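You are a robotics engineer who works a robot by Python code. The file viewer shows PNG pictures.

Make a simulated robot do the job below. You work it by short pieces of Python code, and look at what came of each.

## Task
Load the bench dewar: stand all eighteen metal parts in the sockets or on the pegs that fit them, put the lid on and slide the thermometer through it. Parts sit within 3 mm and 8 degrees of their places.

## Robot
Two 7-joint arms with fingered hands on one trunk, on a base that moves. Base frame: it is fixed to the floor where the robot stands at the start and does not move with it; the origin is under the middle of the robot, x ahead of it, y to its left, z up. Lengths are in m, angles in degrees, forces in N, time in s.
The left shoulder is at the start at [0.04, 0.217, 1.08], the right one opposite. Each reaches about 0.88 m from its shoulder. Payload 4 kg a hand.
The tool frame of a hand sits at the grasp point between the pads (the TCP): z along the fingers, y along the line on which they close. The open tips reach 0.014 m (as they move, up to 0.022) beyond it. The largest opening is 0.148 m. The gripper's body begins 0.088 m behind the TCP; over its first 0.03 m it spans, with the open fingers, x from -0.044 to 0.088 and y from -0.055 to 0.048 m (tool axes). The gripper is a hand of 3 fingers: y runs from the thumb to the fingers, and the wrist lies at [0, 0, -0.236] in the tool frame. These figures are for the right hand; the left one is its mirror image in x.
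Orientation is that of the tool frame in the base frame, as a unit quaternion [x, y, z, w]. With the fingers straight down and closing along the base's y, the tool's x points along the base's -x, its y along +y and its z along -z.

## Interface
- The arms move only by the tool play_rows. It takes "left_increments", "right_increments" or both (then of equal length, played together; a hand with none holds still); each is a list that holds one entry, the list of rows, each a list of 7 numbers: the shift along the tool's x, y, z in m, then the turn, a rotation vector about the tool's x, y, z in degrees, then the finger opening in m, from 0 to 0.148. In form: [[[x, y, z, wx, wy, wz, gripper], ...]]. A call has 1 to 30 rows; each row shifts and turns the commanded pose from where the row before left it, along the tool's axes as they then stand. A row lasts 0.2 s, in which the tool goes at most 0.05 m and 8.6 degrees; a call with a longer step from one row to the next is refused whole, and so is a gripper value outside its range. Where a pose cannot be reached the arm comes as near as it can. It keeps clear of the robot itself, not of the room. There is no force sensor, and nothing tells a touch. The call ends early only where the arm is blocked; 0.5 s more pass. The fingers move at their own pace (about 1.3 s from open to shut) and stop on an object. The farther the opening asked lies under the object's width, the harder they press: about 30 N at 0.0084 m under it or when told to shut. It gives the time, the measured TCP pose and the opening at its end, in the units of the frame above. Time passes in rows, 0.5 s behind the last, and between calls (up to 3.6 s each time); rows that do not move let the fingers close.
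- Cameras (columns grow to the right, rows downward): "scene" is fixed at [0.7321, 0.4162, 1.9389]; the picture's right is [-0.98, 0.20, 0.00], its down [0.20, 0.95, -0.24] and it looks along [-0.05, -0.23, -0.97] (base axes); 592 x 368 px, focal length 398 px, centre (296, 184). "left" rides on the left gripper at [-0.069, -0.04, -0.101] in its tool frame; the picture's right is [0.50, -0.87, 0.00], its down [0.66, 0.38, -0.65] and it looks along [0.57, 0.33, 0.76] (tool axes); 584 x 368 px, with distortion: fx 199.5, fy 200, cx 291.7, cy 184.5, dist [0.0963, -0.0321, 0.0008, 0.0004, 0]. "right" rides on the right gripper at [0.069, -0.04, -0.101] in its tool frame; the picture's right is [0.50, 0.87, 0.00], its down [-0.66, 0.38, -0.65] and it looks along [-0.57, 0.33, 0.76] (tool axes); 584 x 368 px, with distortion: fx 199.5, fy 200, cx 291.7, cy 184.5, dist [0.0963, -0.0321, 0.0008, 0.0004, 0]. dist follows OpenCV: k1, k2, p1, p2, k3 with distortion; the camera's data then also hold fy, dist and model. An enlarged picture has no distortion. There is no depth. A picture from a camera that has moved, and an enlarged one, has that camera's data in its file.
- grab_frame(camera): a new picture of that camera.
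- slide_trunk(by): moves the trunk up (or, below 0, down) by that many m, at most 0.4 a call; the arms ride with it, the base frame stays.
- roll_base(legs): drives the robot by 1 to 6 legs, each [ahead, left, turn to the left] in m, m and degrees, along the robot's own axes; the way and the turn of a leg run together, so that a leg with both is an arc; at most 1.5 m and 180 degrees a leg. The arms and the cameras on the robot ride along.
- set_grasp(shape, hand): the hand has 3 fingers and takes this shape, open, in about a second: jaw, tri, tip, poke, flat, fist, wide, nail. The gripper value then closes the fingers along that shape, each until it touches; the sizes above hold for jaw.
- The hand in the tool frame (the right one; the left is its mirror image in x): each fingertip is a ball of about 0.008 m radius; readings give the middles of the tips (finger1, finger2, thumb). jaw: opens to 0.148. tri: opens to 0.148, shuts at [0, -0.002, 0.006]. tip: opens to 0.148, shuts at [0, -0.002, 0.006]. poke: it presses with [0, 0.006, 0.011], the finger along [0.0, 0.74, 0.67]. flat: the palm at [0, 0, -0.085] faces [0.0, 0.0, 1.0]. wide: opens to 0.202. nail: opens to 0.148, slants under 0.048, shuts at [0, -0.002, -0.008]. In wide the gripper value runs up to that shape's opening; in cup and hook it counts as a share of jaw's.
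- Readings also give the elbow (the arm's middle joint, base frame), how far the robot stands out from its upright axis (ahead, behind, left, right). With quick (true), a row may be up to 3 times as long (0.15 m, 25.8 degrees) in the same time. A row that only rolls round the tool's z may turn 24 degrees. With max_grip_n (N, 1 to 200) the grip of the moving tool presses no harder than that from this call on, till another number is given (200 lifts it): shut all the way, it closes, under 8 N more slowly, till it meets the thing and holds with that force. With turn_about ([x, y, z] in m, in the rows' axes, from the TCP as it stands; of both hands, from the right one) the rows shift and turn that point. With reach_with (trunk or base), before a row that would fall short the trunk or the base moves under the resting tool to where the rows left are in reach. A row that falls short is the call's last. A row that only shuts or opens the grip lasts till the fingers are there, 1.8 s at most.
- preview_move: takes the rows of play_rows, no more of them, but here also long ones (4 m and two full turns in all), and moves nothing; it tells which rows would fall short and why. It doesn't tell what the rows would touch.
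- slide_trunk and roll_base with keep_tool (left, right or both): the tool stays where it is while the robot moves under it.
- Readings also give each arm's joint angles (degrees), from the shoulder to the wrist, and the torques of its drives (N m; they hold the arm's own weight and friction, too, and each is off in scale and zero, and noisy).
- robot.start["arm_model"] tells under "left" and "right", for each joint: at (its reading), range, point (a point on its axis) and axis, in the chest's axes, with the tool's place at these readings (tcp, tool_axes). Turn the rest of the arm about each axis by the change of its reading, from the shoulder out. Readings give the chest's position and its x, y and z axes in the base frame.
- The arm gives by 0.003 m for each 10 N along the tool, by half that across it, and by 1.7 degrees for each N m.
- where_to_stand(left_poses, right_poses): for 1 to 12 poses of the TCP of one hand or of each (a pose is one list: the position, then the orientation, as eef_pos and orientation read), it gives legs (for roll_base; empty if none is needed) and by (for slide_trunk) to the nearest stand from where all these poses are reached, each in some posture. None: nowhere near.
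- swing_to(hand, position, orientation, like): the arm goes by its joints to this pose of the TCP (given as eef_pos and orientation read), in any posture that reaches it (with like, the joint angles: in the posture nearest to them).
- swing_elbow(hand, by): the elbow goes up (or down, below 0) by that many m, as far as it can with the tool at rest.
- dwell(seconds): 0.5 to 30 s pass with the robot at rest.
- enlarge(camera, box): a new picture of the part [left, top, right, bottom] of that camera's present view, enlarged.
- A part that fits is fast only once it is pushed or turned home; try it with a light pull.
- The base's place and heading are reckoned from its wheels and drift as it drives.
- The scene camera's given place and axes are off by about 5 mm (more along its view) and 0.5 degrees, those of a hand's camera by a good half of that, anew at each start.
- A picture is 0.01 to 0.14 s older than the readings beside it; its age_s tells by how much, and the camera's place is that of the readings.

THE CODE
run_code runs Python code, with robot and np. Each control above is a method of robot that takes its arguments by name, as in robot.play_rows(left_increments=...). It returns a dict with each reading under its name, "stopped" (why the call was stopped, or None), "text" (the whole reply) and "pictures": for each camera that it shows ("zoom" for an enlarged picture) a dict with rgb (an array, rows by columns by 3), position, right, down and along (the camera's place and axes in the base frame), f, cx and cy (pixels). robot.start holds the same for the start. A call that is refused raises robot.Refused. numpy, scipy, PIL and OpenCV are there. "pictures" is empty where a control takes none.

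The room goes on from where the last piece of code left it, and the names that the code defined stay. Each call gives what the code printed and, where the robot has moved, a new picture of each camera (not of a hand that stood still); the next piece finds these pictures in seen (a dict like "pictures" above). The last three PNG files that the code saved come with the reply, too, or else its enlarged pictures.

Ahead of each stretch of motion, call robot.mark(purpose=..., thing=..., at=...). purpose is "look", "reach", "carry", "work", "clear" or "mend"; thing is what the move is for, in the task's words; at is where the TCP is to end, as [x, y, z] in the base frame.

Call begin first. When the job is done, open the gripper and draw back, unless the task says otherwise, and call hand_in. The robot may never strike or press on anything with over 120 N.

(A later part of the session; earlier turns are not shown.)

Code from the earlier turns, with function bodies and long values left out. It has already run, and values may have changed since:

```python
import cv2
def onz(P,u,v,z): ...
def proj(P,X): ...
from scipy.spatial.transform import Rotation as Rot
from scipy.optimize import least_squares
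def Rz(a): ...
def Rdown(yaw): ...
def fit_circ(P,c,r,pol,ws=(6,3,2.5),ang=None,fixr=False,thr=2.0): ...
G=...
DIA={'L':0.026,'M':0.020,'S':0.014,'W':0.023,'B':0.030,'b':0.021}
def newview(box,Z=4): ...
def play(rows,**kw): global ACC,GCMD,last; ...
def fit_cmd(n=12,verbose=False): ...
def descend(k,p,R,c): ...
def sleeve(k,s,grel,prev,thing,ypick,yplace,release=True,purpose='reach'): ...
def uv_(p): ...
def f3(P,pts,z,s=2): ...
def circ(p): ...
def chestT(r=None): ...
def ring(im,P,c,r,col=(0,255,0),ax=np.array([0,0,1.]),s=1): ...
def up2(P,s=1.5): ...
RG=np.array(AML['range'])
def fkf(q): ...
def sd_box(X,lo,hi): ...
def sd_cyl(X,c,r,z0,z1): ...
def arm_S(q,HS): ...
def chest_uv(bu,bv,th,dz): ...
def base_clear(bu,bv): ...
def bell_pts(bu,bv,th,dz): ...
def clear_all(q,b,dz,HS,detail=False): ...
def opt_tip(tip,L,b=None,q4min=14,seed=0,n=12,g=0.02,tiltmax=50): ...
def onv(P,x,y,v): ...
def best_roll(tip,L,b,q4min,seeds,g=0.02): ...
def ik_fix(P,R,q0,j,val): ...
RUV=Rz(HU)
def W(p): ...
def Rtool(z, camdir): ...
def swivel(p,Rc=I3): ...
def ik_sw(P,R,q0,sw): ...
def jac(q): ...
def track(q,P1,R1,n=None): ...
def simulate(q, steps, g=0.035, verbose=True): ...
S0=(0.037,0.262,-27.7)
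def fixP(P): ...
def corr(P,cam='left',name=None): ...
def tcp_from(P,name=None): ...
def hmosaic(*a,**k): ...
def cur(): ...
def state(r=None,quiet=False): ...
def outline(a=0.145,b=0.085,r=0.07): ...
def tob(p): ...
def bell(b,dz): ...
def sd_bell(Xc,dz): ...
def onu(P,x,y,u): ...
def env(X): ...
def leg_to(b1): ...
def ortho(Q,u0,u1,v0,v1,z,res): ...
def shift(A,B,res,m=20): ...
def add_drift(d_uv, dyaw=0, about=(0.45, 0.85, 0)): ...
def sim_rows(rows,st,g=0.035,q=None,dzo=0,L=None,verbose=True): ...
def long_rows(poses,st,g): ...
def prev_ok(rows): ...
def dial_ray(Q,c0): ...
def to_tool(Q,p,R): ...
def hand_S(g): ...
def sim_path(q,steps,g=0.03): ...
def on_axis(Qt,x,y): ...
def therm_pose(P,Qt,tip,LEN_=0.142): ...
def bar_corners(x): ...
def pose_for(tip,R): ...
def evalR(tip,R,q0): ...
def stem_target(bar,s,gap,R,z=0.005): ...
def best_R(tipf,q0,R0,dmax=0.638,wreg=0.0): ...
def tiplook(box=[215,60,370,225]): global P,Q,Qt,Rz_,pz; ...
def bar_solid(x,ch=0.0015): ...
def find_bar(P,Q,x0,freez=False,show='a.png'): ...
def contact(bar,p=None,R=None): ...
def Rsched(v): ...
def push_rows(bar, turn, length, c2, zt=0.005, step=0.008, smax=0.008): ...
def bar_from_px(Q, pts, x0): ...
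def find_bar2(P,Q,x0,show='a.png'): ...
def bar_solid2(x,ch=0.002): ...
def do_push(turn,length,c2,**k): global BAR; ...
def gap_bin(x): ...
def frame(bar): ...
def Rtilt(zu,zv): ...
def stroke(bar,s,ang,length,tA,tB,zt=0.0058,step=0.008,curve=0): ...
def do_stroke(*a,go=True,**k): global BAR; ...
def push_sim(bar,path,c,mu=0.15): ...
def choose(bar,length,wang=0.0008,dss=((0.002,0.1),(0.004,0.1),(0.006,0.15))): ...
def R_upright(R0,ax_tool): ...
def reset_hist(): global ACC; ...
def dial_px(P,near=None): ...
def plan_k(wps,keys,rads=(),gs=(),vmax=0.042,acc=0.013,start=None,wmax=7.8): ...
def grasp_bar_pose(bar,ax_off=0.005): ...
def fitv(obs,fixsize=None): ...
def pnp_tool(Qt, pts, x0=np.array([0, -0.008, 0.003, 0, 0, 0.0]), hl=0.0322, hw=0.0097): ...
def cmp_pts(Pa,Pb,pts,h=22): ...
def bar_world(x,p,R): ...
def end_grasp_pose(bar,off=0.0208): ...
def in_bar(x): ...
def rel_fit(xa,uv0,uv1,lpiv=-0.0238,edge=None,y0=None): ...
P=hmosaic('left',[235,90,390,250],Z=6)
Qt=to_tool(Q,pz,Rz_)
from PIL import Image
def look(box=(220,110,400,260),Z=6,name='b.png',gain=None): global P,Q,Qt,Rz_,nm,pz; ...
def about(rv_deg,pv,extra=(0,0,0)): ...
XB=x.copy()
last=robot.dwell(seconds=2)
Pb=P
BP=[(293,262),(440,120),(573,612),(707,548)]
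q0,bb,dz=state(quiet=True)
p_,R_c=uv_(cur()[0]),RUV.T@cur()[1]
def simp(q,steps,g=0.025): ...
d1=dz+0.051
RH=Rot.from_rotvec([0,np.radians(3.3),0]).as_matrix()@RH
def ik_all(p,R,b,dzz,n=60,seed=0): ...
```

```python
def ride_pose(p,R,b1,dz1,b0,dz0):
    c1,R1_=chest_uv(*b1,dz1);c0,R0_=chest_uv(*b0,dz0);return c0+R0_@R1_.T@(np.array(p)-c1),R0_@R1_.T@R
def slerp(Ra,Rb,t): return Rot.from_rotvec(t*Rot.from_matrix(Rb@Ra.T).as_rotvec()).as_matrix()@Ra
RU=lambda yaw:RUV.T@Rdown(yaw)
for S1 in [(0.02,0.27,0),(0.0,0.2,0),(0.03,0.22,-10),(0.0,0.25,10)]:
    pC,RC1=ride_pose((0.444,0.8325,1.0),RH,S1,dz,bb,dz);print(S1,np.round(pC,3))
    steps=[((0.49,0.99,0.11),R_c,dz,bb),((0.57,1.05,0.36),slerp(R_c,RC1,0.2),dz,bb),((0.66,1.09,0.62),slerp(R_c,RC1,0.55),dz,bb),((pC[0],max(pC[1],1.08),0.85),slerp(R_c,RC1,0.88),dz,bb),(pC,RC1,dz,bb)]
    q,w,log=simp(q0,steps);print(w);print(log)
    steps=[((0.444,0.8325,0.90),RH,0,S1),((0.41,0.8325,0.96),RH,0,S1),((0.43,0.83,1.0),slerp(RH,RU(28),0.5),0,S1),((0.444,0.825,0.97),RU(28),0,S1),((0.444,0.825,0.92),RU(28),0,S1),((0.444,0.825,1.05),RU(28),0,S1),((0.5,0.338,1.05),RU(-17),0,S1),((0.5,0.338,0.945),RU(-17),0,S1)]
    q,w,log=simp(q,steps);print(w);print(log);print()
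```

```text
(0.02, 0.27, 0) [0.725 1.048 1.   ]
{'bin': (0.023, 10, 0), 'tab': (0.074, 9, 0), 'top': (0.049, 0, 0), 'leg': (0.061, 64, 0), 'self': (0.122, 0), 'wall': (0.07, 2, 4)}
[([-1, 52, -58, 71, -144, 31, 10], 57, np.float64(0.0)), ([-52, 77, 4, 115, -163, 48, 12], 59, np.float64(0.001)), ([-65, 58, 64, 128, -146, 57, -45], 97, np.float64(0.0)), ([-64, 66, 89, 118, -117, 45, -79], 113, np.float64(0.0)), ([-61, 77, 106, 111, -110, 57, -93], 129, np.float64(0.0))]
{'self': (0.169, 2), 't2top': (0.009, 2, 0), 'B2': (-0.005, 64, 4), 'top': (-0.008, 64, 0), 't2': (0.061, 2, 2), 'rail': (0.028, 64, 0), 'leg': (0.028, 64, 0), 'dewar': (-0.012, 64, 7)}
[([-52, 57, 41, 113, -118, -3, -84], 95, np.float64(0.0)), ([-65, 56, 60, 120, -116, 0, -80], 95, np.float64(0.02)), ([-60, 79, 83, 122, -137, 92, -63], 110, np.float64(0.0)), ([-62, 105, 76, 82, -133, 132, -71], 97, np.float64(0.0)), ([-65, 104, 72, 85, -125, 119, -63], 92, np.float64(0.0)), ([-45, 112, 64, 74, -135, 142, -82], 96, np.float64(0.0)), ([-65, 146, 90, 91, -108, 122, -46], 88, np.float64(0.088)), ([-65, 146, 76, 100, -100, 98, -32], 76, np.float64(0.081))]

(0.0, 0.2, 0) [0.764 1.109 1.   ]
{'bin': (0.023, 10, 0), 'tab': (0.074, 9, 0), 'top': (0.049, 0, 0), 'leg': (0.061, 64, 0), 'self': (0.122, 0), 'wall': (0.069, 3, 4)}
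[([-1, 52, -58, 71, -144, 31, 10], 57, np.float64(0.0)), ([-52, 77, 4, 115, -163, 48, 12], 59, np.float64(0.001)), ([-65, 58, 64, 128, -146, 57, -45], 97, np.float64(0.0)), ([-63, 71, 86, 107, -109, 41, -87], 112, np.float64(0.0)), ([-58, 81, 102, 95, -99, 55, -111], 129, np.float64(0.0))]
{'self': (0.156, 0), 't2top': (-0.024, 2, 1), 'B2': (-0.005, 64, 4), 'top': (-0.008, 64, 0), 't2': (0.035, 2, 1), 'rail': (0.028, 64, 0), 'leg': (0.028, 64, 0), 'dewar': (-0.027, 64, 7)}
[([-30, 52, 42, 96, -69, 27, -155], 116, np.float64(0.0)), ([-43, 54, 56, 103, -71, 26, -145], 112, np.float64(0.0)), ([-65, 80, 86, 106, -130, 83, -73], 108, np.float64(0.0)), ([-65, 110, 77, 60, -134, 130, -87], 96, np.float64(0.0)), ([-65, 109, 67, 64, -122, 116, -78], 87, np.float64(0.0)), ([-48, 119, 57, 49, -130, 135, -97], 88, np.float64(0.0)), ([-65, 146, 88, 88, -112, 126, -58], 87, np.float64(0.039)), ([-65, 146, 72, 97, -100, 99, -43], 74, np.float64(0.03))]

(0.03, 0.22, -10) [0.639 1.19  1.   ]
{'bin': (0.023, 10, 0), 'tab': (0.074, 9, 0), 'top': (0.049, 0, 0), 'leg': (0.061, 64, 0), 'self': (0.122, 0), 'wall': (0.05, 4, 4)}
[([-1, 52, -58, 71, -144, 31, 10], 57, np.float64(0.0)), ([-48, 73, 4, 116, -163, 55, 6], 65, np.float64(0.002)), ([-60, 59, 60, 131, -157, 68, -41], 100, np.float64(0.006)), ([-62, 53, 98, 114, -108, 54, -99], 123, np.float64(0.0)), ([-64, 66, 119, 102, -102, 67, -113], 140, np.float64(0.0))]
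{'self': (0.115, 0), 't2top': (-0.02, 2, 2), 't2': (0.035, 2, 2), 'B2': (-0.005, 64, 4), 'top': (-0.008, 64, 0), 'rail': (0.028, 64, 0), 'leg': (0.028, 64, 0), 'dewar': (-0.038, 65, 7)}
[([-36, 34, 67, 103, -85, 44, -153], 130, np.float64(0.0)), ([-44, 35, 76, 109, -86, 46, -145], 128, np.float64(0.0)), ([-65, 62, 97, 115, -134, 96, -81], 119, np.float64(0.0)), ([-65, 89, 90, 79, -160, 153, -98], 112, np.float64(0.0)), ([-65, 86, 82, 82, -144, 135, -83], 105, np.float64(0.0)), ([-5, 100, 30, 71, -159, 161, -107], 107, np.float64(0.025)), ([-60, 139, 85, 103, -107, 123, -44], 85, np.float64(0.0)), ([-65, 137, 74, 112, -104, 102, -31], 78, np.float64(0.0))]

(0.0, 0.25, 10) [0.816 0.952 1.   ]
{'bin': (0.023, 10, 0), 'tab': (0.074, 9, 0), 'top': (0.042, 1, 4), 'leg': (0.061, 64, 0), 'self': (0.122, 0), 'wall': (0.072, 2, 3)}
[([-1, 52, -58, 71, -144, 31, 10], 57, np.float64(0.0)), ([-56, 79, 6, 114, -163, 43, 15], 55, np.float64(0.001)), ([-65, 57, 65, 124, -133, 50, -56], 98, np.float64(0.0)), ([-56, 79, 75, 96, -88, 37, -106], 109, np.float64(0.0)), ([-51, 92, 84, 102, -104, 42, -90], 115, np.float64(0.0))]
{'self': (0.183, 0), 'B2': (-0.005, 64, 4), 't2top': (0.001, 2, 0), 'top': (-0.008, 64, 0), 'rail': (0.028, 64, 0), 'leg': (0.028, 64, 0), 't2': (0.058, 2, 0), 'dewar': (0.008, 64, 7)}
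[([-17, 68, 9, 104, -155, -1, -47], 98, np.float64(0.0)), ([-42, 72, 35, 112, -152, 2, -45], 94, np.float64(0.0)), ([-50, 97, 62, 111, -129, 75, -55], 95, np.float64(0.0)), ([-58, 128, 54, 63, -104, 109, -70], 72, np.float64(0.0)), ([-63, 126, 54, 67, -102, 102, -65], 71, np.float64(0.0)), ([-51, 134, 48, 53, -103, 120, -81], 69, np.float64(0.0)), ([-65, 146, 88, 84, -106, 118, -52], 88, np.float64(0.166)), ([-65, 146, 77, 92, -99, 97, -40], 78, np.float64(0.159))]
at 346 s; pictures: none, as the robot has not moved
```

```python
print(robot.start['left_joint angles'])
def ik_sw(p,R,b,dzz,sw,q):
    c,Rc=chest_uv(*b,dzz);Pt=Rc.T@(np.array(p)-c);Rt_=Rc.T@R
    def f(q):
        P_,R_,pp=fkf(q);return np.r_[P_-Pt,0.25*Rot.from_matrix(R_@Rt_.T).as_rotvec(),0.002*((swivel(pp)-sw+180)%360-180)]
    s=least_squares(f,q,max_nfev=80);return s.x,s.cost
def fam(p,R,b,dzz,q,sws=(20,35,50,65,80,95,110)):
    for sw in sws:
        q,cst=ik_sw(p,R,b,dzz,sw,q);c,Rc=chest_uv(*b,dzz)
        print('  ',sw,np.round(q).astype(int),'%.0e'%cst,'elbow',np.round(c+Rc@fkf(q)[2][3],2),{k:v for k,v in clear_all(q,b,dzz,hand_S(0.03),True).items() if v[1]<12})
for nm_,p,b,dzz in [('bB',(0.444,0.8325,0.9),(0.02,0.27,0),0),('bB',(0.444,0.8325,0.9),(0.0,0.30,15),0),('bA',(0.444,0.5975,0.9),(0.0,0.12,0),0),('bA',(0.444,0.5975,0.9),(-0.03,0.2,0),0),('bA',(0.444,0.5975,0.9),(-0.05,0.15,-15),0)]:
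    print(nm_,b);fam(p,RH,b,dzz,np.array([68,137,-134,108,-81,-68,-66.]))
print('pick');fam((0.444,0.825,0.92),RU(28),S0,0,np.array([100,110,-100,95,-100,100,0.]),(30,50,70))
print('place');fam((0.5,0.338,0.945),RU(-17),S0,0,np.array([100,110,-100,95,-100,100,0.]),(30,50,70))
```

```text
[-4.7, 140.4, 29.7, 106.1, -72.4, 111.0, -92.9]
bB (0.02, 0.27, 0)
   20 [-21 111 -48 113 -50 -82 -73] 9e-14 elbow [0.12 0.83 1.18] {}
   35 [  8 105 -66 113 -60 -66 -82] 1e-18 elbow [0.06 0.84 1.15] {}
   50 [ 52 104 -98 113 -69 -50 -91] 6e-16 elbow [0.01 0.85 1.11] {}
   65 [  90  108 -124  113  -77  -34  -98] 5e-22 elbow [-0.03  0.84  1.06] {}
   80 [ 113  115 -136  113  -86  -18 -103] 5e-21 elbow [-0.05  0.83  1.01] {'t2top': (0.065, 2)}
   95 [ 129  123 -139  113 -125   -2  -78] 8e-14 elbow [-0.07  0.8   0.95] {'t2top': (0.007, 2), 't2': (0.064, 2)}
   110 [ 141  131 -138  113  -91   14 -126] 2e-16 elbow [-0.06  0.77  0.89] {'t2top': (-0.033, 2), 't2': (0.025, 2)}
bB (0.0, 0.3, 15)
   20 [ 121   50 -186  111  -37  -84  -75] 1e-20 elbow [0.12 0.85 1.18] {}
   35 [ 121   61 -175  111  -45  -69  -87] 1e-16 elbow [0.07 0.87 1.15] {}
   50 [ 116   71 -159  111  -52  -54  -99] 1e-14 elbow [0.02 0.88 1.11] {}
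   65 [  89   80 -123  111  -56  -39 -112] 3e-18 elbow [-0.02  0.88  1.06] {}
   80 [  28   79  -53  111  -54  -25 -129] 1e-22 elbow [-0.05  0.88  1.01] {'t2top': (0.067, 2)}
   95 [   4   70  -19  111  -30  -13 -166] 7e-22 elbow [-0.07  0.86  0.95] {'t2top': (0.008, 2), 't2': (0.064, 2)}
   110 [  -1   60   -4  111   38  -13 -241] 6e-14 elbow [-0.07  0.83  0.9 ] {'t2top': (-0.038, 2), 't2': (0.021, 2)}
bA (0.0, 0.12, 0)
   20 [-39 115 -30 126 -34 -93 -84] 3e-19 elbow [0.15 0.67 1.18] {}
   35 [-20 106 -38 126 -42 -76 -97] 6e-22 elbow [0.09 0.69 1.15] {}
   50 [  26   99  -74  126  -46  -60 -110] 6e-20 elbow [0.04 0.7  1.11] {}
   65 [  94  102 -132  126  -47  -45 -125] 2e-13 elbow [-0.01  0.7   1.06] {}
   80 [ 121  111 -148  126  -42  -31 -144] 2e-23 elbow [-0.04  0.68  1.  ] {'t2top': (0.062, 2)}
   95 [ 135  121 -151  126  -20  -21 -177] 7e-19 elbow [-0.06  0.66  0.94] {'t2top': (-0.001, 2), 't2': (0.061, 2)}
   110 [ 145  131 -149  126   24  -20 -227] 2e-13 elbow [-0.07  0.62  0.88] {'t2top': (-0.039, 2), 't2': (0.037, 2)}
bA (-0.03, 0.2, 0)
   20 [ 122   55 -189  134  -14 -109  -85] 2e-16 elbow [0.2  0.72 1.17] {}
   35 [ 125   67 -182  134  -22  -94 -102] 2e-15 elbow [0.15 0.75 1.14] {}
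   50 [ 122   78 -171  134  -26  -79 -117] 3e-15 elbow [0.09 0.77 1.1 ] {}
   65 [  34   87  -74  134  -28  -66 -133] 3e-14 elbow [0.04 0.78 1.05] {}
   80 [ -24   77   -7  134  -25  -54 -151] 9e-16 elbow [0.   0.77 0.99] {'t2top': (0.08, 2)}
   95 [ -25   65    3  134  -16  -44 -173] 7e-13 elbow [-0.03  0.75  0.93] {'t2top': (0.018, 2), 't2': (0.077, 2)}
   110 [ -22   53   10  134    1  -38 -199] 2e-23 elbow [-0.04  0.71  0.87] {'t2top': (-0.015, 2), 't2': (0.034, 2)}
bA (-0.05, 0.15, -15)
   20 [ -6 109 -66 129 -32 -95 -86] 4e-15 elbow [0.16 0.68 1.17] {}
   35 [ 32 107 -92 129 -40 -78 -99] 3e-17 elbow [0.1  0.7  1.15] {}
   50 [  68  110 -117  129  -44  -62 -113] 2e-19 elbow [0.04 0.71 1.11] {}
   65 [  93  117 -130  129  -45  -47 -127] 2e-21 elbow [-0.    0.71  1.05] {}
   80 [ 109  125 -135  129  -39  -34 -147] 4e-24 elbow [-0.04  0.69  1.  ] {'t2top': (0.061, 2)}
   95 [ 122  133 -136  129  -19  -23 -178] 8e-18 elbow [-0.06  0.67  0.94] {'t2top': (-0.002, 2), 't2': (0.058, 2)}
   110 [ 134  141 -134  129   20  -22 -224] 2e-14 elbow [-0.07  0.63  0.88] {'t2top': (-0.038, 2), 't2': (0.032, 2)}
pick
   30 [ 19 135 -75  95 -55  61 -70] 2e-16 elbow [0.24 0.71 1.31] {}
   50 [ 37 132 -73  95 -78  76 -62] 1e-12 elbow [0.2  0.75 1.26] {}
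   70 [ 57 128 -72  95 -99  95 -62] 6e-14 elbow [0.17 0.78 1.2 ] {}
place
   30 [-23 152   9 126 -58  50 -26] 1e-13 elbow [0.39 0.51 1.37] {}
   50 [-28 138  25 126 -79  68 -17] 1e-22 elbow [0.42 0.57 1.31] {}
   70 [-42 125  48 126 -95  90 -16] 1e-12 elbow [0.45 0.61 1.24] {}
at 346 s; pictures: none, as the robot has not moved
```

```python
from scipy.interpolate import PchipInterpolator,CubicSpline
def q2pose(q,b,dzz):
    c,Rc=chest_uv(*b,dzz);P_,R_,_=fkf(q);return c+Rc@P_,Rc@R_
def jpath(qs,b,dzz,n=24):
    qs=np.array(qs,float);ps=np.array([q2pose(q,b,dzz)[0] for q in qs]);t=np.r_[0,np.cumsum(np.linalg.norm(np.diff(ps,axis=0),axis=1)+0.002*np.abs(np.diff(qs,axis=0)).max(1))]
    f=PchipInterpolator(t,qs);return [q2pose(f(x),b,dzz) for x in np.linspace(0,t[-1],n+1)[1:]]
S1=(0.02,0.27,0)
pC,RC1=ride_pose((0.444,0.8325,1.0),RH,S1,dz,bb,dz)
for sw in (35,50,65):
    qT,cst=ik_sw(pC,RC1,bb,dz,sw,np.array([8,115,-60,110,-65,-40,-80.]));print(sw,np.round(qT),cst)
    J=jpath([q0,[-1,52,-58,71,-144,31,10],[16,83,-58,104,-130,71,-7],[22,112,-46,112,-100,60,-30],qT],bb,dz)
    q,w,log=simp(q0,[(p,R,dz,bb) for p,R in J]);print(w)
    for (p,R),l in list(zip(J,log))[1::2]: print('   ',np.round(p,2),np.round(R[:,2],2),l)
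    q,w,log=simp(q,[((0.444,0.8325,0.90),RH,0,S1)]);print(w,log)
```

```text
35 [ 15. 149. -50. 111. -78. -45. -34.] 7.553529530432564e-14
{'bin': (0.022, 10, 0), 'tab': (0.073, 9, 0), 'top': (0.037, 1, 5), 'leg': (0.062, 64, 0), 'self': (0.122, 0), 'rail': (0.077, 1, 4), 'wall': (0.076, 2, 23)}
    [0.48 1.   0.11] [ 0.1  -0.05 -0.99] ([-1, 52, -58, 71, -144, 31, 10], 56, np.float64(0.0))
    [0.53 1.02 0.19] [ 0.05 -0.01 -1.  ] ([6, 63, -60, 84, -139, 45, 7], 59, np.float64(0.0))
    [0.54 1.03 0.28] [-0.06  0.05 -1.  ] ([14, 73, -61, 96, -135, 62, 0], 62, np.float64(0.0))
    [0.55 1.06 0.36] [-0.1   0.1  -0.99] ([18, 83, -60, 104, -130, 71, -7], 61, np.float64(0.0))
    [0.58 1.08 0.45] [-0.02  0.06 -1.  ] ([22, 94, -56, 108, -119, 69, -17], 61, np.float64(0.0))
    [0.61 1.08 0.55] [ 0.14 -0.   -0.99] ([28, 104, -52, 111, -108, 67, -28], 65, np.float64(0.0))
    [0.63 1.1  0.62] [ 0.25  0.02 -0.97] ([32, 111, -50, 112, -104, 66, -32], 66, np.float64(0.0))
    [0.65 1.13 0.68] [ 0.42  0.06 -0.91] ([37, 116, -49, 112, -104, 62, -34], 69, np.float64(0.0))
    [0.68 1.14 0.75] [ 0.62  0.09 -0.78] ([43, 119, -48, 112, -106, 55, -37], 74, np.float64(0.0))
    [0.71 1.13 0.84] [ 0.83  0.07 -0.56] ([49, 120, -45, 112, -109, 46, -41], 82, np.float64(0.0))
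    [0.73 1.11 0.93] [ 0.96 -0.04 -0.29] ([56, 119, -42, 112, -108, 35, -52], 90, np.float64(0.0))
    [0.73 1.05 1.  ] [ 0.96 -0.28 -0.06] ([64, 115, -41, 111, -88, 26, -86], 101, np.float64(0.0))
{'self': (0.171, 0), 't2top': (0.004, 2, 0), 'B2': (-0.003, 18, 0), 'top': (-0.008, 64, 0), 'rail': (0.028, 64, 0), 'leg': (0.028, 64, 0), 't2': (0.061, 2, 0)} [([129, 123, -139, 113, -145, -1, -59], 96, np.float64(0.0))]
50 [ 25. 142. -45. 111. -89. -29. -37.] 1.2666789524107508e-16
{'bin': (0.022, 10, 0), 'tab': (0.073, 9, 0), 'top': (0.037, 1, 5), 'leg': (0.062, 64, 0), 'self': (0.122, 0), 'rail': (0.077, 1, 4), 'wall': (0.075, 2, 23)}
    [0.48 0.99 0.11] [ 0.1  -0.05 -0.99] ([-1, 51, -58, 70, -144, 30, 10], 56, np.float64(0.0))
    [0.53 1.01 0.18] [ 0.05 -0.01 -1.  ] ([5, 62, -60, 83, -139, 44, 7], 59, np.float64(0.0))
    [0.54 1.03 0.27] [-0.05  0.05 -1.  ] ([13, 73, -61, 95, -135, 61, 1], 62, np.float64(0.0))
    [0.55 1.06 0.35] [-0.1   0.1  -0.99] ([18, 82, -60, 104, -130, 71, -6], 61, np.float64(0.0))
    [0.57 1.08 0.44] [-0.04  0.07 -1.  ] ([21, 93, -57, 108, -120, 70, -16], 61, np.float64(0.0))
    [0.61 1.08 0.54] [ 0.1  -0.   -0.99] ([27, 103, -52, 111, -109, 68, -26], 64, np.float64(0.0))
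    [0.63 1.1  0.61] [ 0.24  0.01 -0.97] ([31, 110, -50, 112, -105, 66, -32], 66, np.float64(0.0))
    [0.65 1.12 0.67] [ 0.41  0.07 -0.91] ([36, 115, -49, 112, -105, 62, -36], 68, np.float64(0.0))
    [0.68 1.14 0.74] [ 0.61  0.1  -0.79] ([41, 119, -47, 112, -107, 55, -40], 73, np.float64(0.0))
    [0.72 1.13 0.83] [ 0.81  0.07 -0.58] ([48, 120, -45, 112, -109, 46, -46], 80, np.float64(0.0))
    [0.73 1.1  0.92] [ 0.95 -0.05 -0.32] ([55, 119, -42, 112, -106, 35, -57], 89, np.float64(0.0))
    [0.73 1.05 1.  ] [ 0.96 -0.28 -0.06] ([65, 115, -41, 111, -89, 27, -86], 101, np.float64(0.0))
{'self': (0.171, 0), 't2top': (0.004, 2, 0), 'B2': (-0.003, 18, 0), 'top': (-0.008, 64, 0), 'rail': (0.028, 64, 0), 'leg': (0.028, 64, 0), 't2': (0.061, 2, 0)} [([129, 123, -139, 113, -145, -1, -59], 96, np.float64(0.0))]
65 [  35.  134.  -41.  111. -110.  -14.  -30.] 1.0009850737762738e-20
{'bin': (0.022, 10, 0), 'tab': (0.073, 9, 0), 'top': (0.037, 1, 5), 'leg': (0.062, 64, 0), 'self': (0.122, 0), 'rail': (0.077, 1, 4), 'wall': (0.076, 2, 23)}
    [0.48 0.99 0.1 ] [ 0.1  -0.05 -0.99] ([-1, 51, -58, 70, -144, 30, 10], 56, np.float64(0.0))
    [0.53 1.01 0.18] [ 0.06 -0.01 -1.  ] ([5, 62, -60, 82, -140, 43, 7], 59, np.float64(0.0))
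    [0.54 1.03 0.27] [-0.05  0.05 -1.  ] ([13, 72, -61, 95, -135, 60, 1], 62, np.float64(0.0))
    [0.55 1.05 0.35] [-0.11  0.09 -0.99] ([17, 82, -60, 103, -131, 70, -6], 62, np.float64(0.0))
    [0.56 1.08 0.43] [-0.06  0.07 -1.  ] ([20, 92, -57, 108, -121, 70, -15], 60, np.float64(0.0))
    [0.59 1.08 0.52] [ 0.05 -0.   -1.  ] ([25, 103, -54, 111, -108, 68, -26], 62, np.float64(0.0))
    [0.63 1.09 0.6 ] [ 0.22  0.   -0.97] ([31, 110, -50, 112, -105, 66, -31], 66, np.float64(0.0))
    [0.66 1.12 0.67] [ 0.42  0.07 -0.9 ] ([35, 114, -48, 112, -107, 62, -33], 69, np.float64(0.0))
    [0.7  1.13 0.75] [ 0.64  0.1  -0.76] ([41, 117, -45, 112, -110, 55, -35], 74, np.float64(0.0))
    [0.73 1.13 0.84] [ 0.83  0.07 -0.55] ([47, 118, -43, 112, -112, 46, -41], 81, np.float64(0.0))
    [0.74 1.1  0.93] [ 0.95 -0.06 -0.29] ([54, 118, -41, 112, -108, 35, -53], 89, np.float64(0.0))
    [0.73 1.05 1.  ] [ 0.96 -0.28 -0.06] ([64, 115, -41, 111, -88, 26, -86], 100, np.float64(0.0))
{'self': (0.171, 0), 't2top': (0.004, 2, 0), 'B2': (-0.003, 18, 0), 'top': (-0.008, 64, 0), 'rail': (0.028, 64, 0), 'leg': (0.028, 64, 0), 't2': (0.061, 2, 0)} [([129, 123, -139, 113, -145, -1, -58], 96, np.float64(0.0))]
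at 346 s; pictures: none, as the robot has not moved
```

```python
for b in [(0.02,0.27,0),(0.02,0.25,-10),(0.02,0.24,-18),(0.0,0.2,-15)]:
    print(b,bell(b,dz),bell(b,0))
    print(' level');fam((0.444,0.8325,0.9),RH,b,0,np.array([30,115,-90,108,-70,-68,-70.]),(25,40,55))
    print(' pick');fam((0.444,0.825,0.92),RU(28),b,0,np.array([19,135,-75,95,-55,61,-70.]),(40,60,80))
    print(' place');fam((0.5,0.338,0.945),RU(-17),b,0,np.array([-28,138,25,126,-79,68,-17.]),(40,60,80))
    print(' over');fam((0.5,0.338,1.05),RU(-17),b,0,np.array([-28,138,25,126,-79,68,-17.]),(60,80))
```

```text
(0.02, 0.27, 0) {} {}
 level
   25 [-13 109 -52 113 -53 -77 -76] 3e-23 elbow [0.1  0.84 1.17] {}
   40 [ 22 104 -75 113 -63 -61 -85] 1e-16 elbow [0.05 0.85 1.14] {}
   55 [  67  104 -109  113  -72  -44  -93] 4e-16 elbow [-0.    0.85  1.1 ] {}
 pick
   40 [-28 130  -5  85 -66  72 -58] 4e-14 elbow [0.2  0.77 1.27] {}
   60 [-30 118  12  85 -89  88 -54] 5e-13 elbow [0.17 0.81 1.22] {}
   80 [ -43  107   41   85 -111  107  -57] 2e-20 elbow [0.16 0.83 1.16] {}
 place
   40 [-49 169  46  97 -66  70 -37] 1e-19 elbow [0.35 0.54 1.3 ] {}
   60 [-60 161  64  97 -88  87 -33] 3e-13 elbow [0.37 0.58 1.25] {}
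   80 [ -73  158   84   97 -109  107  -36] 2e-14 elbow [0.4  0.6  1.18] {}
 over
   60 [-51 162  68  88 -84 101 -45] 3e-21 elbow [0.34 0.57 1.3 ] {}
   80 [ -64  160   88   88 -106  121  -47] 6e-15 elbow [0.38 0.58 1.24] {}
(0.02, 0.25, -10) {} {}
 level
   25 [  32  112 -100  109  -62  -75  -71] 2e-17 elbow [0.1  0.81 1.17] {}
   40 [  58  115 -113  109  -74  -59  -77] 3e-13 elbow [0.04 0.81 1.14] {}
   55 [  79  120 -121  109  -86  -43  -81] 1e-13 elbow [-0.    0.81  1.1 ] {}
 pick
   40 [ -8 125 -30  87 -67  72 -63] 6e-18 elbow [0.2  0.75 1.27] {}
   60 [  3 114 -23  87 -89  87 -59] 1e-13 elbow [0.18 0.78 1.22] {}
   80 [  17  103  -20   87 -111  106  -62] 1e-14 elbow [0.17 0.81 1.16] {}
 place
   40 [-42 157  36 108 -67  65 -32] 6e-17 elbow [0.36 0.54 1.32] {}
   60 [-53 147  56 108 -87  84 -28] 1e-12 elbow [0.39 0.58 1.26] {}
   80 [ -69  142   79  108 -107  106  -30] 5e-13 elbow [0.42 0.6  1.19] {}
 over
   60 [-43 149  58  99 -82  98 -41] 1e-17 elbow [0.36 0.58 1.31] {}
   80 [ -58  144   81   99 -103  118  -42] 1e-13 elbow [0.39 0.59 1.24] {}
(0.02, 0.24, -18) {} {}
 level
   25 [  52  120 -121  106  -69  -75  -66] 4e-19 elbow [0.1  0.79 1.17] {}
   40 [  68  125 -124  106  -82  -59  -70] 3e-15 elbow [0.05 0.79 1.14] {}
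   55 [  82  131 -124  106  -96  -44  -70] 1e-15 elbow [0.   0.78 1.1 ] {}
 pick
   40 [ 10 125 -51  87 -67  71 -66] 7e-24 elbow [0.21 0.73 1.27] {}
   60 [ 27 118 -50  87 -89  87 -63] 1e-13 elbow [0.18 0.77 1.22] {}
   80 [  51  110  -56   87 -111  106  -66] 2e-13 elbow [0.17 0.79 1.16] {}
 place
   40 [-34 150  26 116 -68  62 -29] 1e-14 elbow [0.37 0.53 1.33] {}
   60 [-45 138  46 116 -87  82 -25] 8e-23 elbow [0.4  0.58 1.27] {}
   80 [ -63  130   73  116 -106  104  -27] 3e-22 elbow [0.43 0.61 1.19] {}
 over
   60 [-34 141  47 107 -80  96 -39] 1e-13 elbow [0.36 0.58 1.32] {}
   80 [-50 134  73 107 -99 116 -39] 2e-23 elbow [0.41 0.6  1.25] {}
(0.0, 0.2, -15) {} {}
 level
   25 [  45  113 -113   96  -69  -74  -58] 4e-14 elbow [0.1  0.76 1.16] {}
   40 [  65  118 -120   96  -83  -59  -62] 5e-14 elbow [0.05 0.76 1.13] {}
   55 [  81  123 -122   96  -99  -45  -62] 2e-15 elbow [0.01 0.75 1.09] {}
 pick
   40 [ -3 120 -39  72 -66  78 -75] 2e-19 elbow [0.21 0.7  1.25] {}
   60 [ 11 112 -34  72 -89  92 -72] 2e-14 elbow [0.19 0.73 1.2 ] {}
   80 [  30  104  -35   72 -112  108  -75] 2e-14 elbow [0.18 0.75 1.15] {}
 place
   40 [-36 149  24 111 -67  64 -39] 5e-14 elbow [0.34 0.52 1.32] {}
   60 [-46 137  45 111 -87  83 -34] 5e-23 elbow [0.36 0.57 1.26] {}
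   80 [ -63  129   72  111 -107  105  -37] 4e-22 elbow [0.39 0.59 1.19] {}
 over
   60 [-35 140  45 102 -81  97 -47] 3e-12 elbow [0.33 0.56 1.31] {}
   80 [ -51  133   71  102 -102  117  -48] 1e-23 elbow [0.37 0.58 1.25] {}
at 346 s; pictures: none, as the robot has not moved
```

```python
S1=(0.025,0.25,-21)
st=fit_cmd(1);print(uv_(st[0]))
wp=[(0.455,0.978,0.07),(0.50,0.995,0.13),(0.55,1.06,0.36),(0.58,1.12,0.62),(0.58,1.11,0.97)]
keys=[(0.12,st[1]),(0.38,RUV@Rtool([-0.1,0.1,-1],30)),(0.65,RUV@Rtool([0,0.1,-1],25)),(1,RUV@Rtool([0.45,0.2,-1],15))]
rows,tr=plan_k([W(p) for p in wp],keys,rads=[(0.015,0.03),(0.03,0.08),(0.1,0.1),(0.1,0.1)],vmax=0.044,acc=0.008,start=st)
print(len(rows));q,m=sim_rows(rows,st,0.025);print(prev_ok(rows))
print(np.round([np.linalg.norm(r[:3]) for r in rows],3))
print(np.round(q2pose(q,S1,dz)[0],3))
for b in [(0.135,0.56,-16.5),(0.1,0.46,-18),(0.06,0.36,-19.5),S1]:
    print(b,clear_all(q,b,dz,hand_S(0.025),True),bell(b,dz),{k:round(v,3) for k,v in base_clear(*b[:2]).items()},np.round(q2pose(q,b,dz)[0],3))
```

```text
[0.4283 0.9664 0.042 ]
29
sim q [ 29. 139. -15.  95. -89. 100. -69.] sw 76 elbow [0.223 1.087 1.085] err 0.0000 {'bin': (0.022, 10, 0), 'tab': (0.071, 3, 0), 'top': (0.04, 1, 8), 'leg': (0.066, 4, 0)}
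True
[0.006 0.014 0.021 0.029 0.037 0.043 0.043 0.043 0.043 0.043 0.043 0.043 0.043 0.043 0.043 0.043 0.043 0.043 0.043 0.043 0.043 0.041 0.036 0.031 0.026 0.02
 0.015 0.01  0.004]
[0.483 0.697 0.97 ]
(0.135, 0.56, -16.5) {'top': (0.073, 0)} {'t2': 0.02, 'shelf': 0.045} {'pedal': 0.093, 'leg': 0.098, 't2': 0.029} [0.556 1.041 0.97 ]
(0.1, 0.46, -18) {} {'t2': 0.037} {'pedal': 0.195, 'leg': 0.193, 't2': 0.056} [0.534 0.93  0.97 ]
(0.06, 0.36, -19.5) {'B2': (0.06, 28)} {} {'pedal': 0.3, 'leg': 0.295, 't2': 0.109} [0.506 0.819 0.97 ]
(0.025, 0.25, -21) {'B2': (0.075, 27)} {} {'pedal': 0.414, 'leg': 0.404, 't2': 0.193} [0.483 0.697 0.97 ]
at 346 s; pictures: scene
```

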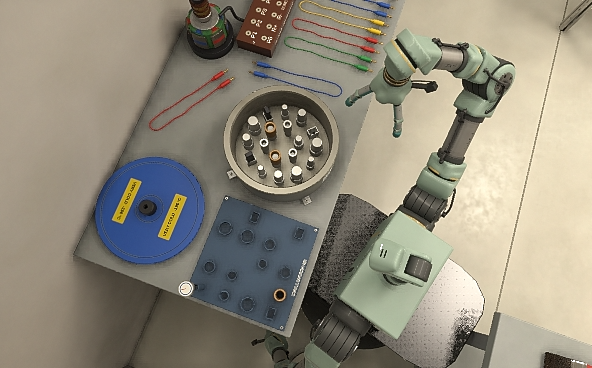

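```python
robot.mark(purpose='mend',thing='fallen bar: carry it up to the bench',at=[float(v) for v in tr[-1]])
play(rows)
state()
look();Pc=P;print(cmp_pts(Pb,Pc,BP),last['left_fingertips'],last['left_grip_width'])
```

```text
t 353.1 cam [1.0773 0.6386 0.9706] eef [1.0767 0.6391 0.9692] yaw 12.1 tilt [25.12 -3.56] g 0.0281 q [31.8, 136.1, -10.9, 96.0, -95.5, 106.9, -69.8] stop None
base [  0.1651   0.6246 -16.5011] chest [0.1629 0.6279 0.8315] travel [-0.001, 0.504] q [ 31.8 136.1 -10.9  96.  -95.5 106.9 -69.8] sw 83 stop None
  tcp [0.5784 1.1107 0.9692] elbow [0.229 1.099 1.069] {'top': (0.049, 0)} {'pedal': 0.027, 'leg': 0.035, 't2': 0.038}
[(-1.1, -0.1, 0.88), (0.3, -5.8, 0.5), (6.0, 12.0, 0.0), (12.0, 8.0, 0.0)] [[-0.0066, 0.0096, 0.0004], [0.0074, 0.0108, 0.0004], [-0.0006, -0.0209, 0.0051]] 0.0281
at 353 s; pictures: scene, left, b.png
```

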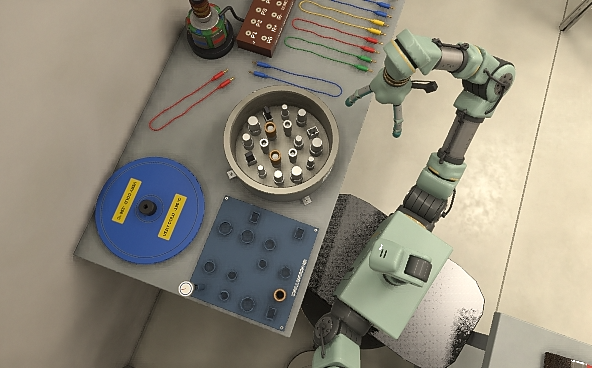

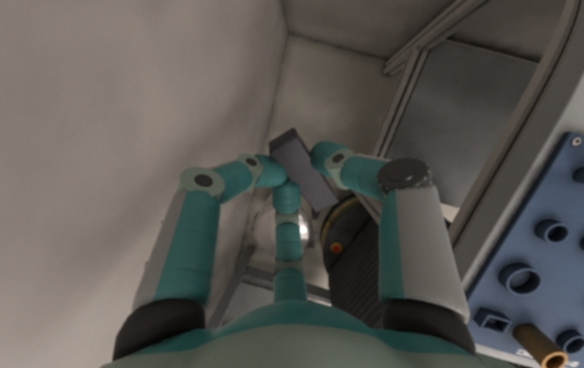

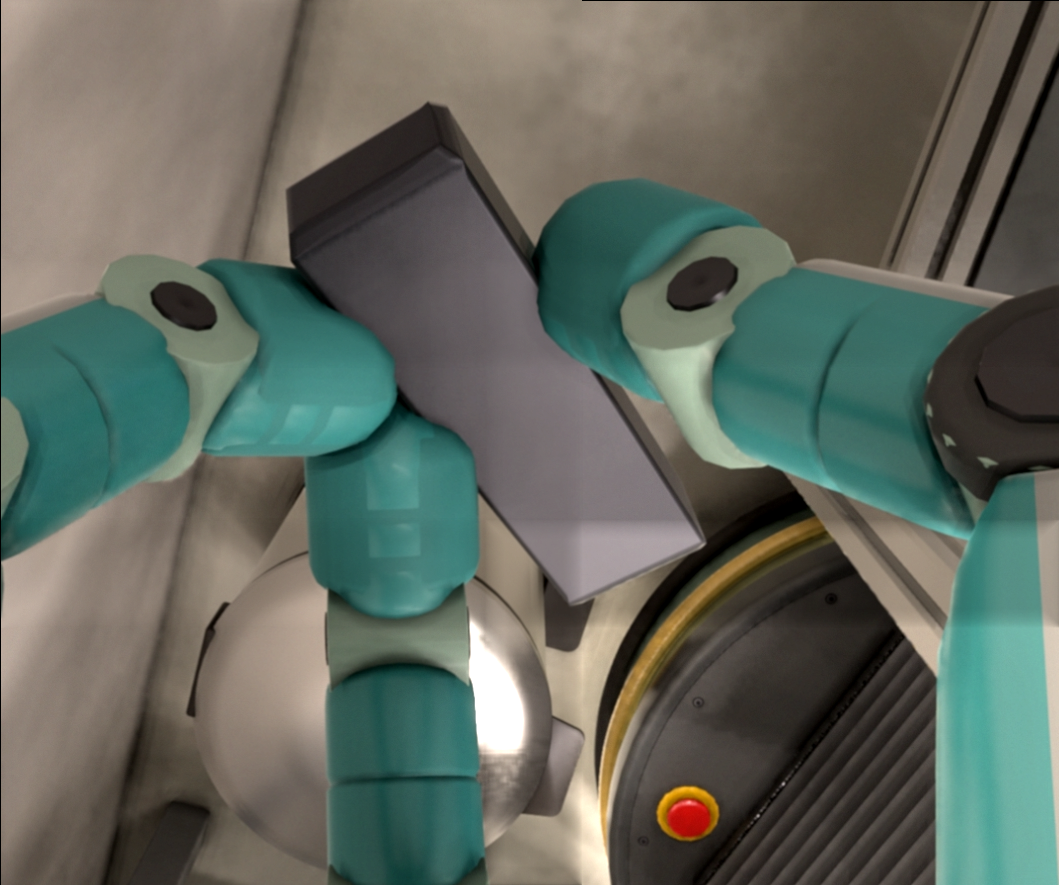

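```python
x=pnp_tool(Qt,[(294,262),(464,161),(572,605),(704,542),((446,106),(-0.0322,-0.0097,0.0116))],x0=XB);in_bar(x)
l1,b0=leg_to((0.135,0.56,-16.5));print(l1,b0)
th=S1[2]+16.5;d=Rz(-(-16.5+th/2))@np.r_[np.array(S1[:2])-[0.135,0.56],0]/np.sinc(th/360);l2=[float(d[0]),float(d[1]),float(th)];print(l2)
# straight line check instead of two legs
for t in np.linspace(0,1,11):
    b=np.array([0.165,0.6246,-16.5])*(1-t)+np.array(S1)*t
    print(np.round(b,3),bell(b,dz),{k:round(v,3) for k,v in base_clear(*b[:2]).items() if v<0.06},clear_all(np.array(last['left_joint angles']),b,dz,hand_S(0.025),True))
```

```text
top face centre mm [ 8.  -7.5  2.9] rot deg [-6.7 -4.2 -0.1] rms 0.7
axis in tool [0.997 0.003 0.072] pitch 4.2 roll -6.7
tips in bar axes (mm; z from top face) [[-14.7, 17.2, 0.6], [-0.7, 18.4, -0.3], [-8.4, -13.6, 1.2]]
lowest z 0.9386753599152546
[-0.010553055851294658, -0.07052473304051114, 0.0010871757055710418] [  0.1651   0.6246 -16.5011]
[-0.0045172409365100315, -0.32899123244557343, -4.5]
[  0.165   0.625 -16.5  ] {'t2': 0.03, 'shelf': 0.015} {'pedal': 0.027, 'leg': 0.035, 't2': 0.037} {'top': (0.043, 0)}
[  0.151   0.587 -16.95 ] {'t2': 0.026, 'shelf': 0.029} {'t2': 0.034} {'top': (0.055, 0)}
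[  0.137   0.55  -17.4  ] {'t2': 0.026, 'shelf': 0.043} {'t2': 0.035} {'top': (0.068, 0)}
[  0.123   0.512 -17.85 ] {'t2': 0.023, 'shelf': 0.057} {'t2': 0.042} {}
[  0.109   0.475 -18.3  ] {'t2': 0.034} {'t2': 0.053} {}
[  0.095   0.437 -18.75 ] {'t2': 0.053} {} {}
[  0.081   0.4   -19.2  ] {} {} {}
[  0.067   0.362 -19.65 ] {} {} {'B2': (0.064, 28)}
[  0.053   0.325 -20.1  ] {} {} {'B2': (0.05, 27)}
[  0.039   0.287 -20.55 ] {} {} {'B2': (0.054, 27)}
[  0.025   0.25  -21.   ] {} {} {'B2': (0.075, 27)}
at 353 s; pictures: none, as the robot has not moved
```

```python
l,b0=leg_to(S1);print(l)
robot.mark(purpose='mend',thing='fallen bar: back out of the corner with it',at=[float(v) for v in W(q2pose(np.array(last['left_joint angles']),S1,dz)[0])])
last=robot.roll_base(legs=[l]);print(last['clock'],last['stopped'])
state();reset_hist()
look();Pd=P;print(last['left_fingertips'],last['left_grip_width'])
```

```text
[-0.012292248929413638, -0.3998941198043054, -4.498912824294429]
356.0 None
base [  0.0223   0.2524 -20.9011] chest [0.0246 0.2519 0.8311] travel [-0.001, 0.504] q [ 31.8 136.2 -10.9  96.  -95.4 107.  -69.8] sw 83 stop None
  tcp [0.4746 0.7004 0.9701] elbow [0.124 0.72  1.069] {'B2': (0.07, 27)} {'pedal': 0.413, 'leg': 0.404, 't2': 0.19}
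[[-0.0066, 0.0096, 0.0004], [0.0074, 0.0108, 0.0004], [-0.0006, -0.0209, 0.0051]] 0.028
at 356 s; pictures: scene, right, left, b.png
```

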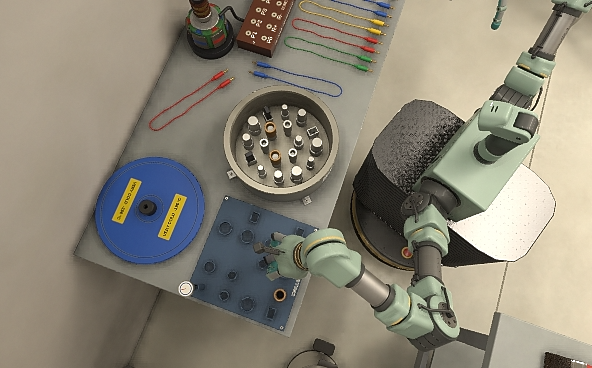

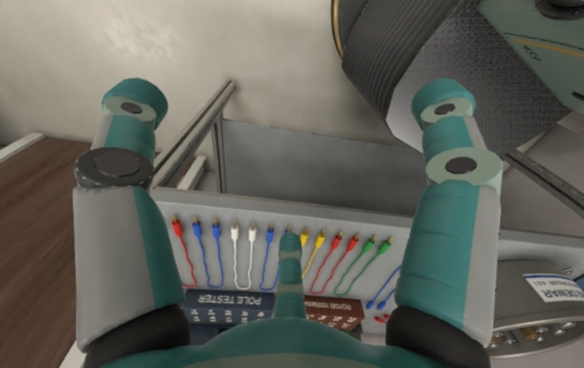

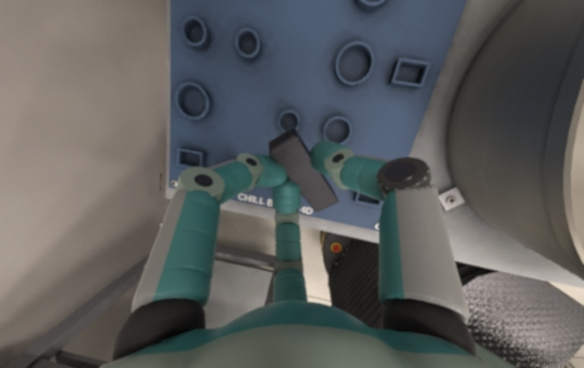

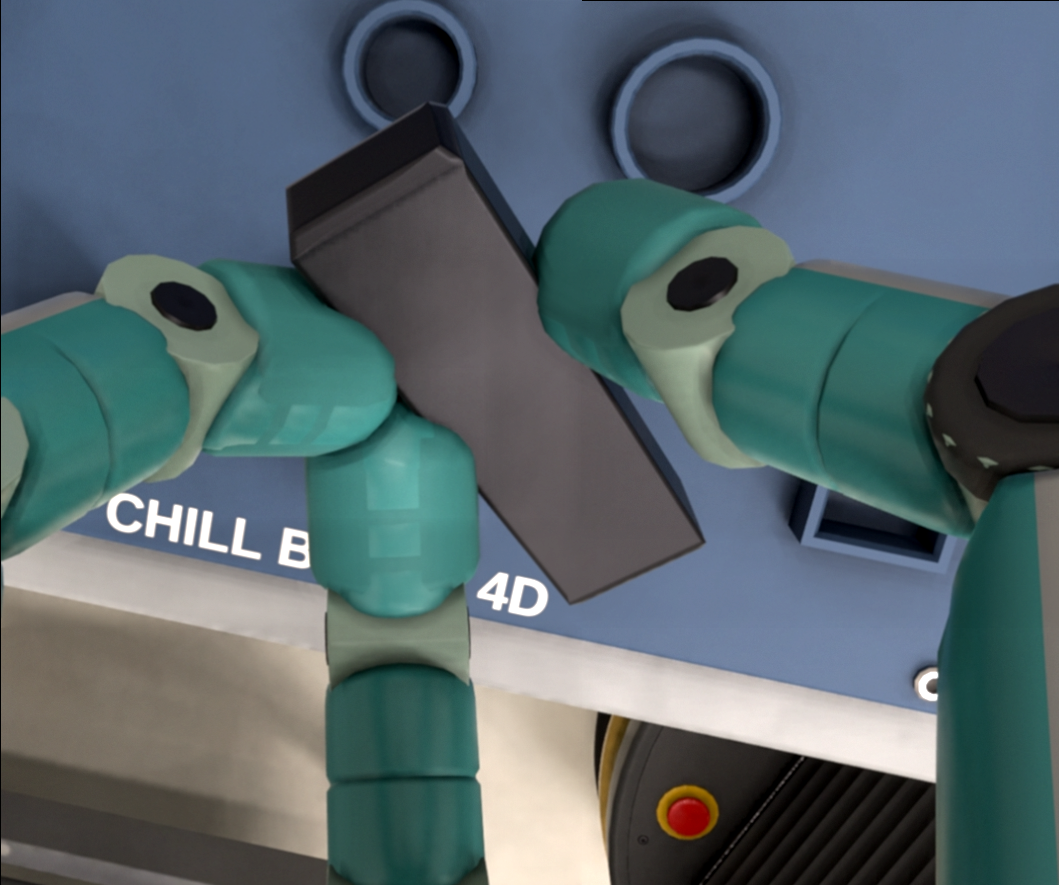

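```python
nm,P=newview([160,0,470,240],Z=4);Qv=corr(P);pv_,Rv_=tcp_from(P)
im=P['rgb'].copy()
for k in ['S1','M2','M1','L2','L3','S2','B1','W3','W2','B2']:
    c=np.array([G[k+'x'],G[k+'y'],0.8555+0.010]);a=np.linspace(0,2*np.pi,40)
    for p in proj(Qv,c+np.c_[np.cos(a),np.sin(a),0*a]*(DIA[k[0]]/2+0.001)): cv2.circle(im,(int(round(p[0])),int(round(p[1]))),1,(255,0,0),-1)
Image.fromarray(im).save('a.png')
```

```text
at 356 s; pictures: a.png
```

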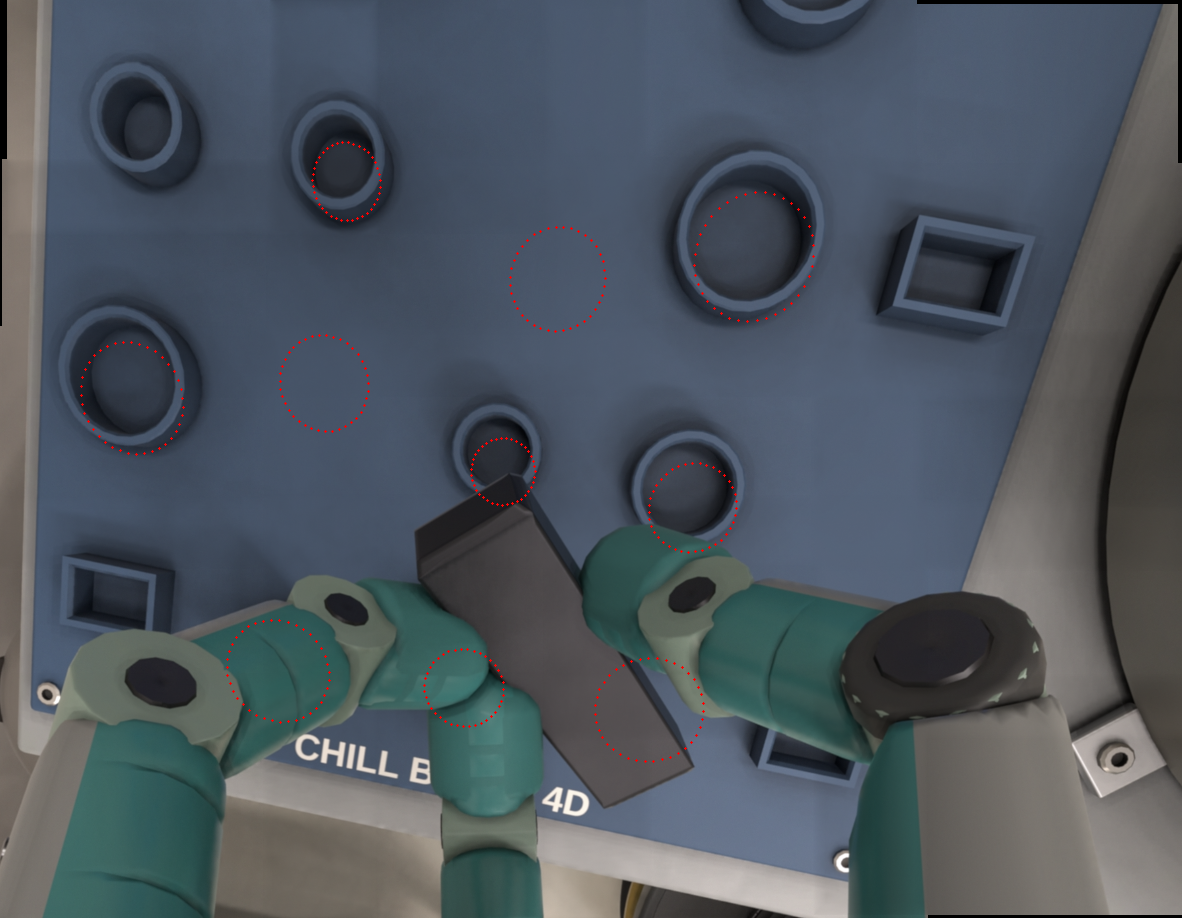

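```python
px={'S3':(136,117),'S2':(338,155),'L3':(122,375),'L2':(750,231),'S1':(497,452),'M1':(688,487)}
def solve_px(Qv,px):
    def f(y):
        r=[]
        for k,p in px.items():
            c=uv_(np.array([G[k+'x'],G[k+'y'],y[3]]));c0=np.array([0.55,0.74,0]);c=c0+Rz(y[2])@(c-c0)+[y[0],y[1],0];r+=list(proj(Qv,W(c))[0]-p)
        return r
    s=least_squares(f,[0,0,0,0.87],x_scale=[.001,.001,.3,.001]);print(s.x,np.round(s.fun,1));return s.x
y=solve_px(Qv,px)
px2={}
for k,p in px.items():
    c=onz(Qv,p,y[3]);r=fit_circ(Qv,c,DIA[k[0]]/2+0.0035,-1,ws=(6,3,2.5));r2=fit_circ(Qv,c,DIA[k[0]]/2+0.001,1,ws=(5,3,2.5))
    print(k,[(np.round(uv_(a['c']),4).tolist(),round(a['r'],4),a['n']) if a else None for a in (r,r2)],np.round(uv_(np.array([G[k+'x'],G[k+'y'],0])),4))
    px2[k]=proj(Qv,r2['c'])[0]
y=solve_px(Qv,px2)
for p in [(62,556),(157,568),(157,634),(60,624),(919,216),(1035,236),(1003,325),(890,304),(932,230),(1018,245),(994,312),(908,296),(752,769),(851,786)]: print(p,np.round(uv_(onz(Qv,p,y[3])),4))
print('bottom',[np.round(uv_(onz(Qv,p,0.8555)),4) for p in [(878,313),(986,335),(174,571)]])
```

```text
[ 0.0053  0.0024 -0.0783  0.8667] [ 0.3  0.1 -0.1 -0.3 -0.5  0.9  0.4  1.  -0.3 -1.9  0.2  0. ]
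Traceback (most recent call last):
  File "code203", line 12, in <module>
    c=onz(Qv,p,y[3]);r=fit_circ(Qv,c,DIA[k[0]]/2+0.0035,-1,ws=(6,3,2.5));r2=fit_circ(Qv,c,DIA[k[0]]/2+0.001,1,ws=(5,3,2.5))
TypeError: onz() missing 1 required positional argument: 'z'
at 356 s; pictures: none, as the robot has not moved
```

```python
px2={}
for k,p in px.items():
    c=onz(Qv,*p,y[3]);r=fit_circ(Qv,c,DIA[k[0]]/2+0.0035,-1,ws=(6,3,2.5));r2=fit_circ(Qv,c,DIA[k[0]]/2+0.001,1,ws=(5,3,2.5))
    print(k,[(np.round(uv_(a['c']),4).tolist(),round(a['r'],4),a['n']) if a else None for a in (r,r2)],np.round(uv_(np.array([G[k+'x'],G[k+'y'],0])),4))
    px2[k]=proj(Qv,r2['c'])[0]
y=solve_px(Qv,px2)
for p in [(62,556),(157,568),(157,634),(60,624),(919,216),(1035,236),(1003,325),(890,304),(932,230),(1018,245),(994,312),(908,296),(752,769),(851,786)]: print(p,np.round(uv_(onz(Qv,*p,y[3])),4))
print('bottom',[np.round(uv_(onz(Qv,*p,0.8555)),4) for p in [(878,313),(986,335),(174,571),(31,709),(20,750)]])
```

```text
S3 [([0.5772, 0.8272, 0.8667], np.float64(0.0124), 72), ([0.577, 0.8269, 0.8667], np.float64(0.0094), 70)] [0.5718 0.8244 0.    ]
S2 [([0.5769, 0.7732, 0.8667], np.float64(0.0123), 72), ([0.5767, 0.773, 0.8667], np.float64(0.0095), 69)] [0.5717 0.7705 0.    ]
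L3 [([0.5132, 0.8275, 0.8667], np.float64(0.0183), 72), ([0.5132, 0.8272, 0.8667], np.float64(0.0154), 64)] [0.5079 0.8247 0.    ]
L2 [([0.5763, 0.6652, 0.8667], np.float64(0.0182), 72), ([0.576, 0.6652, 0.8667], np.float64(0.0156), 64)] [0.5713 0.6627 0.    ]
S1 [([0.5126, 0.7196, 0.8667], np.float64(0.0122), 59), ([0.5121, 0.7194, 0.8667], np.float64(0.0097), 55)] [0.5074 0.7168 0.    ]
M1 [([0.5123, 0.6656, 0.8667], np.float64(0.0151), 58), ([0.5125, 0.6655, 0.8667], np.float64(0.0131), 56)] [0.5074 0.663  0.    ]
[ 0.005   0.0024 -0.1109  0.8666] [ 0.2  0.1  0.   0.1 -0.2  0.3  0.4 -0.3  0.1 -0.9 -0.5  0.6]
(62, 556) [0.4594 0.8428 0.8666]
(157, 568) [0.4615 0.8135 0.8666]
(157, 634) [0.4414 0.8121 0.8666]
(60, 624) [0.4385 0.8427 0.8666]
(919, 216) [0.5867 0.6252 0.8666]
(1035, 236) [0.5869 0.5963 0.8666]
(1003, 325) [0.5661 0.5971 0.8666]
(890, 304) [0.5662 0.6261 0.8666]
(932, 230) [0.5842 0.6212 0.8666]
(1018, 245) [0.5843 0.5996 0.8666]
(994, 312) [0.5686 0.6003 0.8666]
(908, 296) [0.5687 0.6223 0.8666]
(752, 769) [0.4367 0.6275 0.8666]
(851, 786) [0.4376 0.598  0.8666]
bottom [array([0.5664, 0.6252, 0.8555]), array([0.5659, 0.5958, 0.8555]), array([0.4594, 0.8136, 0.8555]), array([0.4044, 0.8586, 0.8555]), array([0.389 , 0.8621, 0.8555])]
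at 356 s; pictures: none, as the robot has not moved
```

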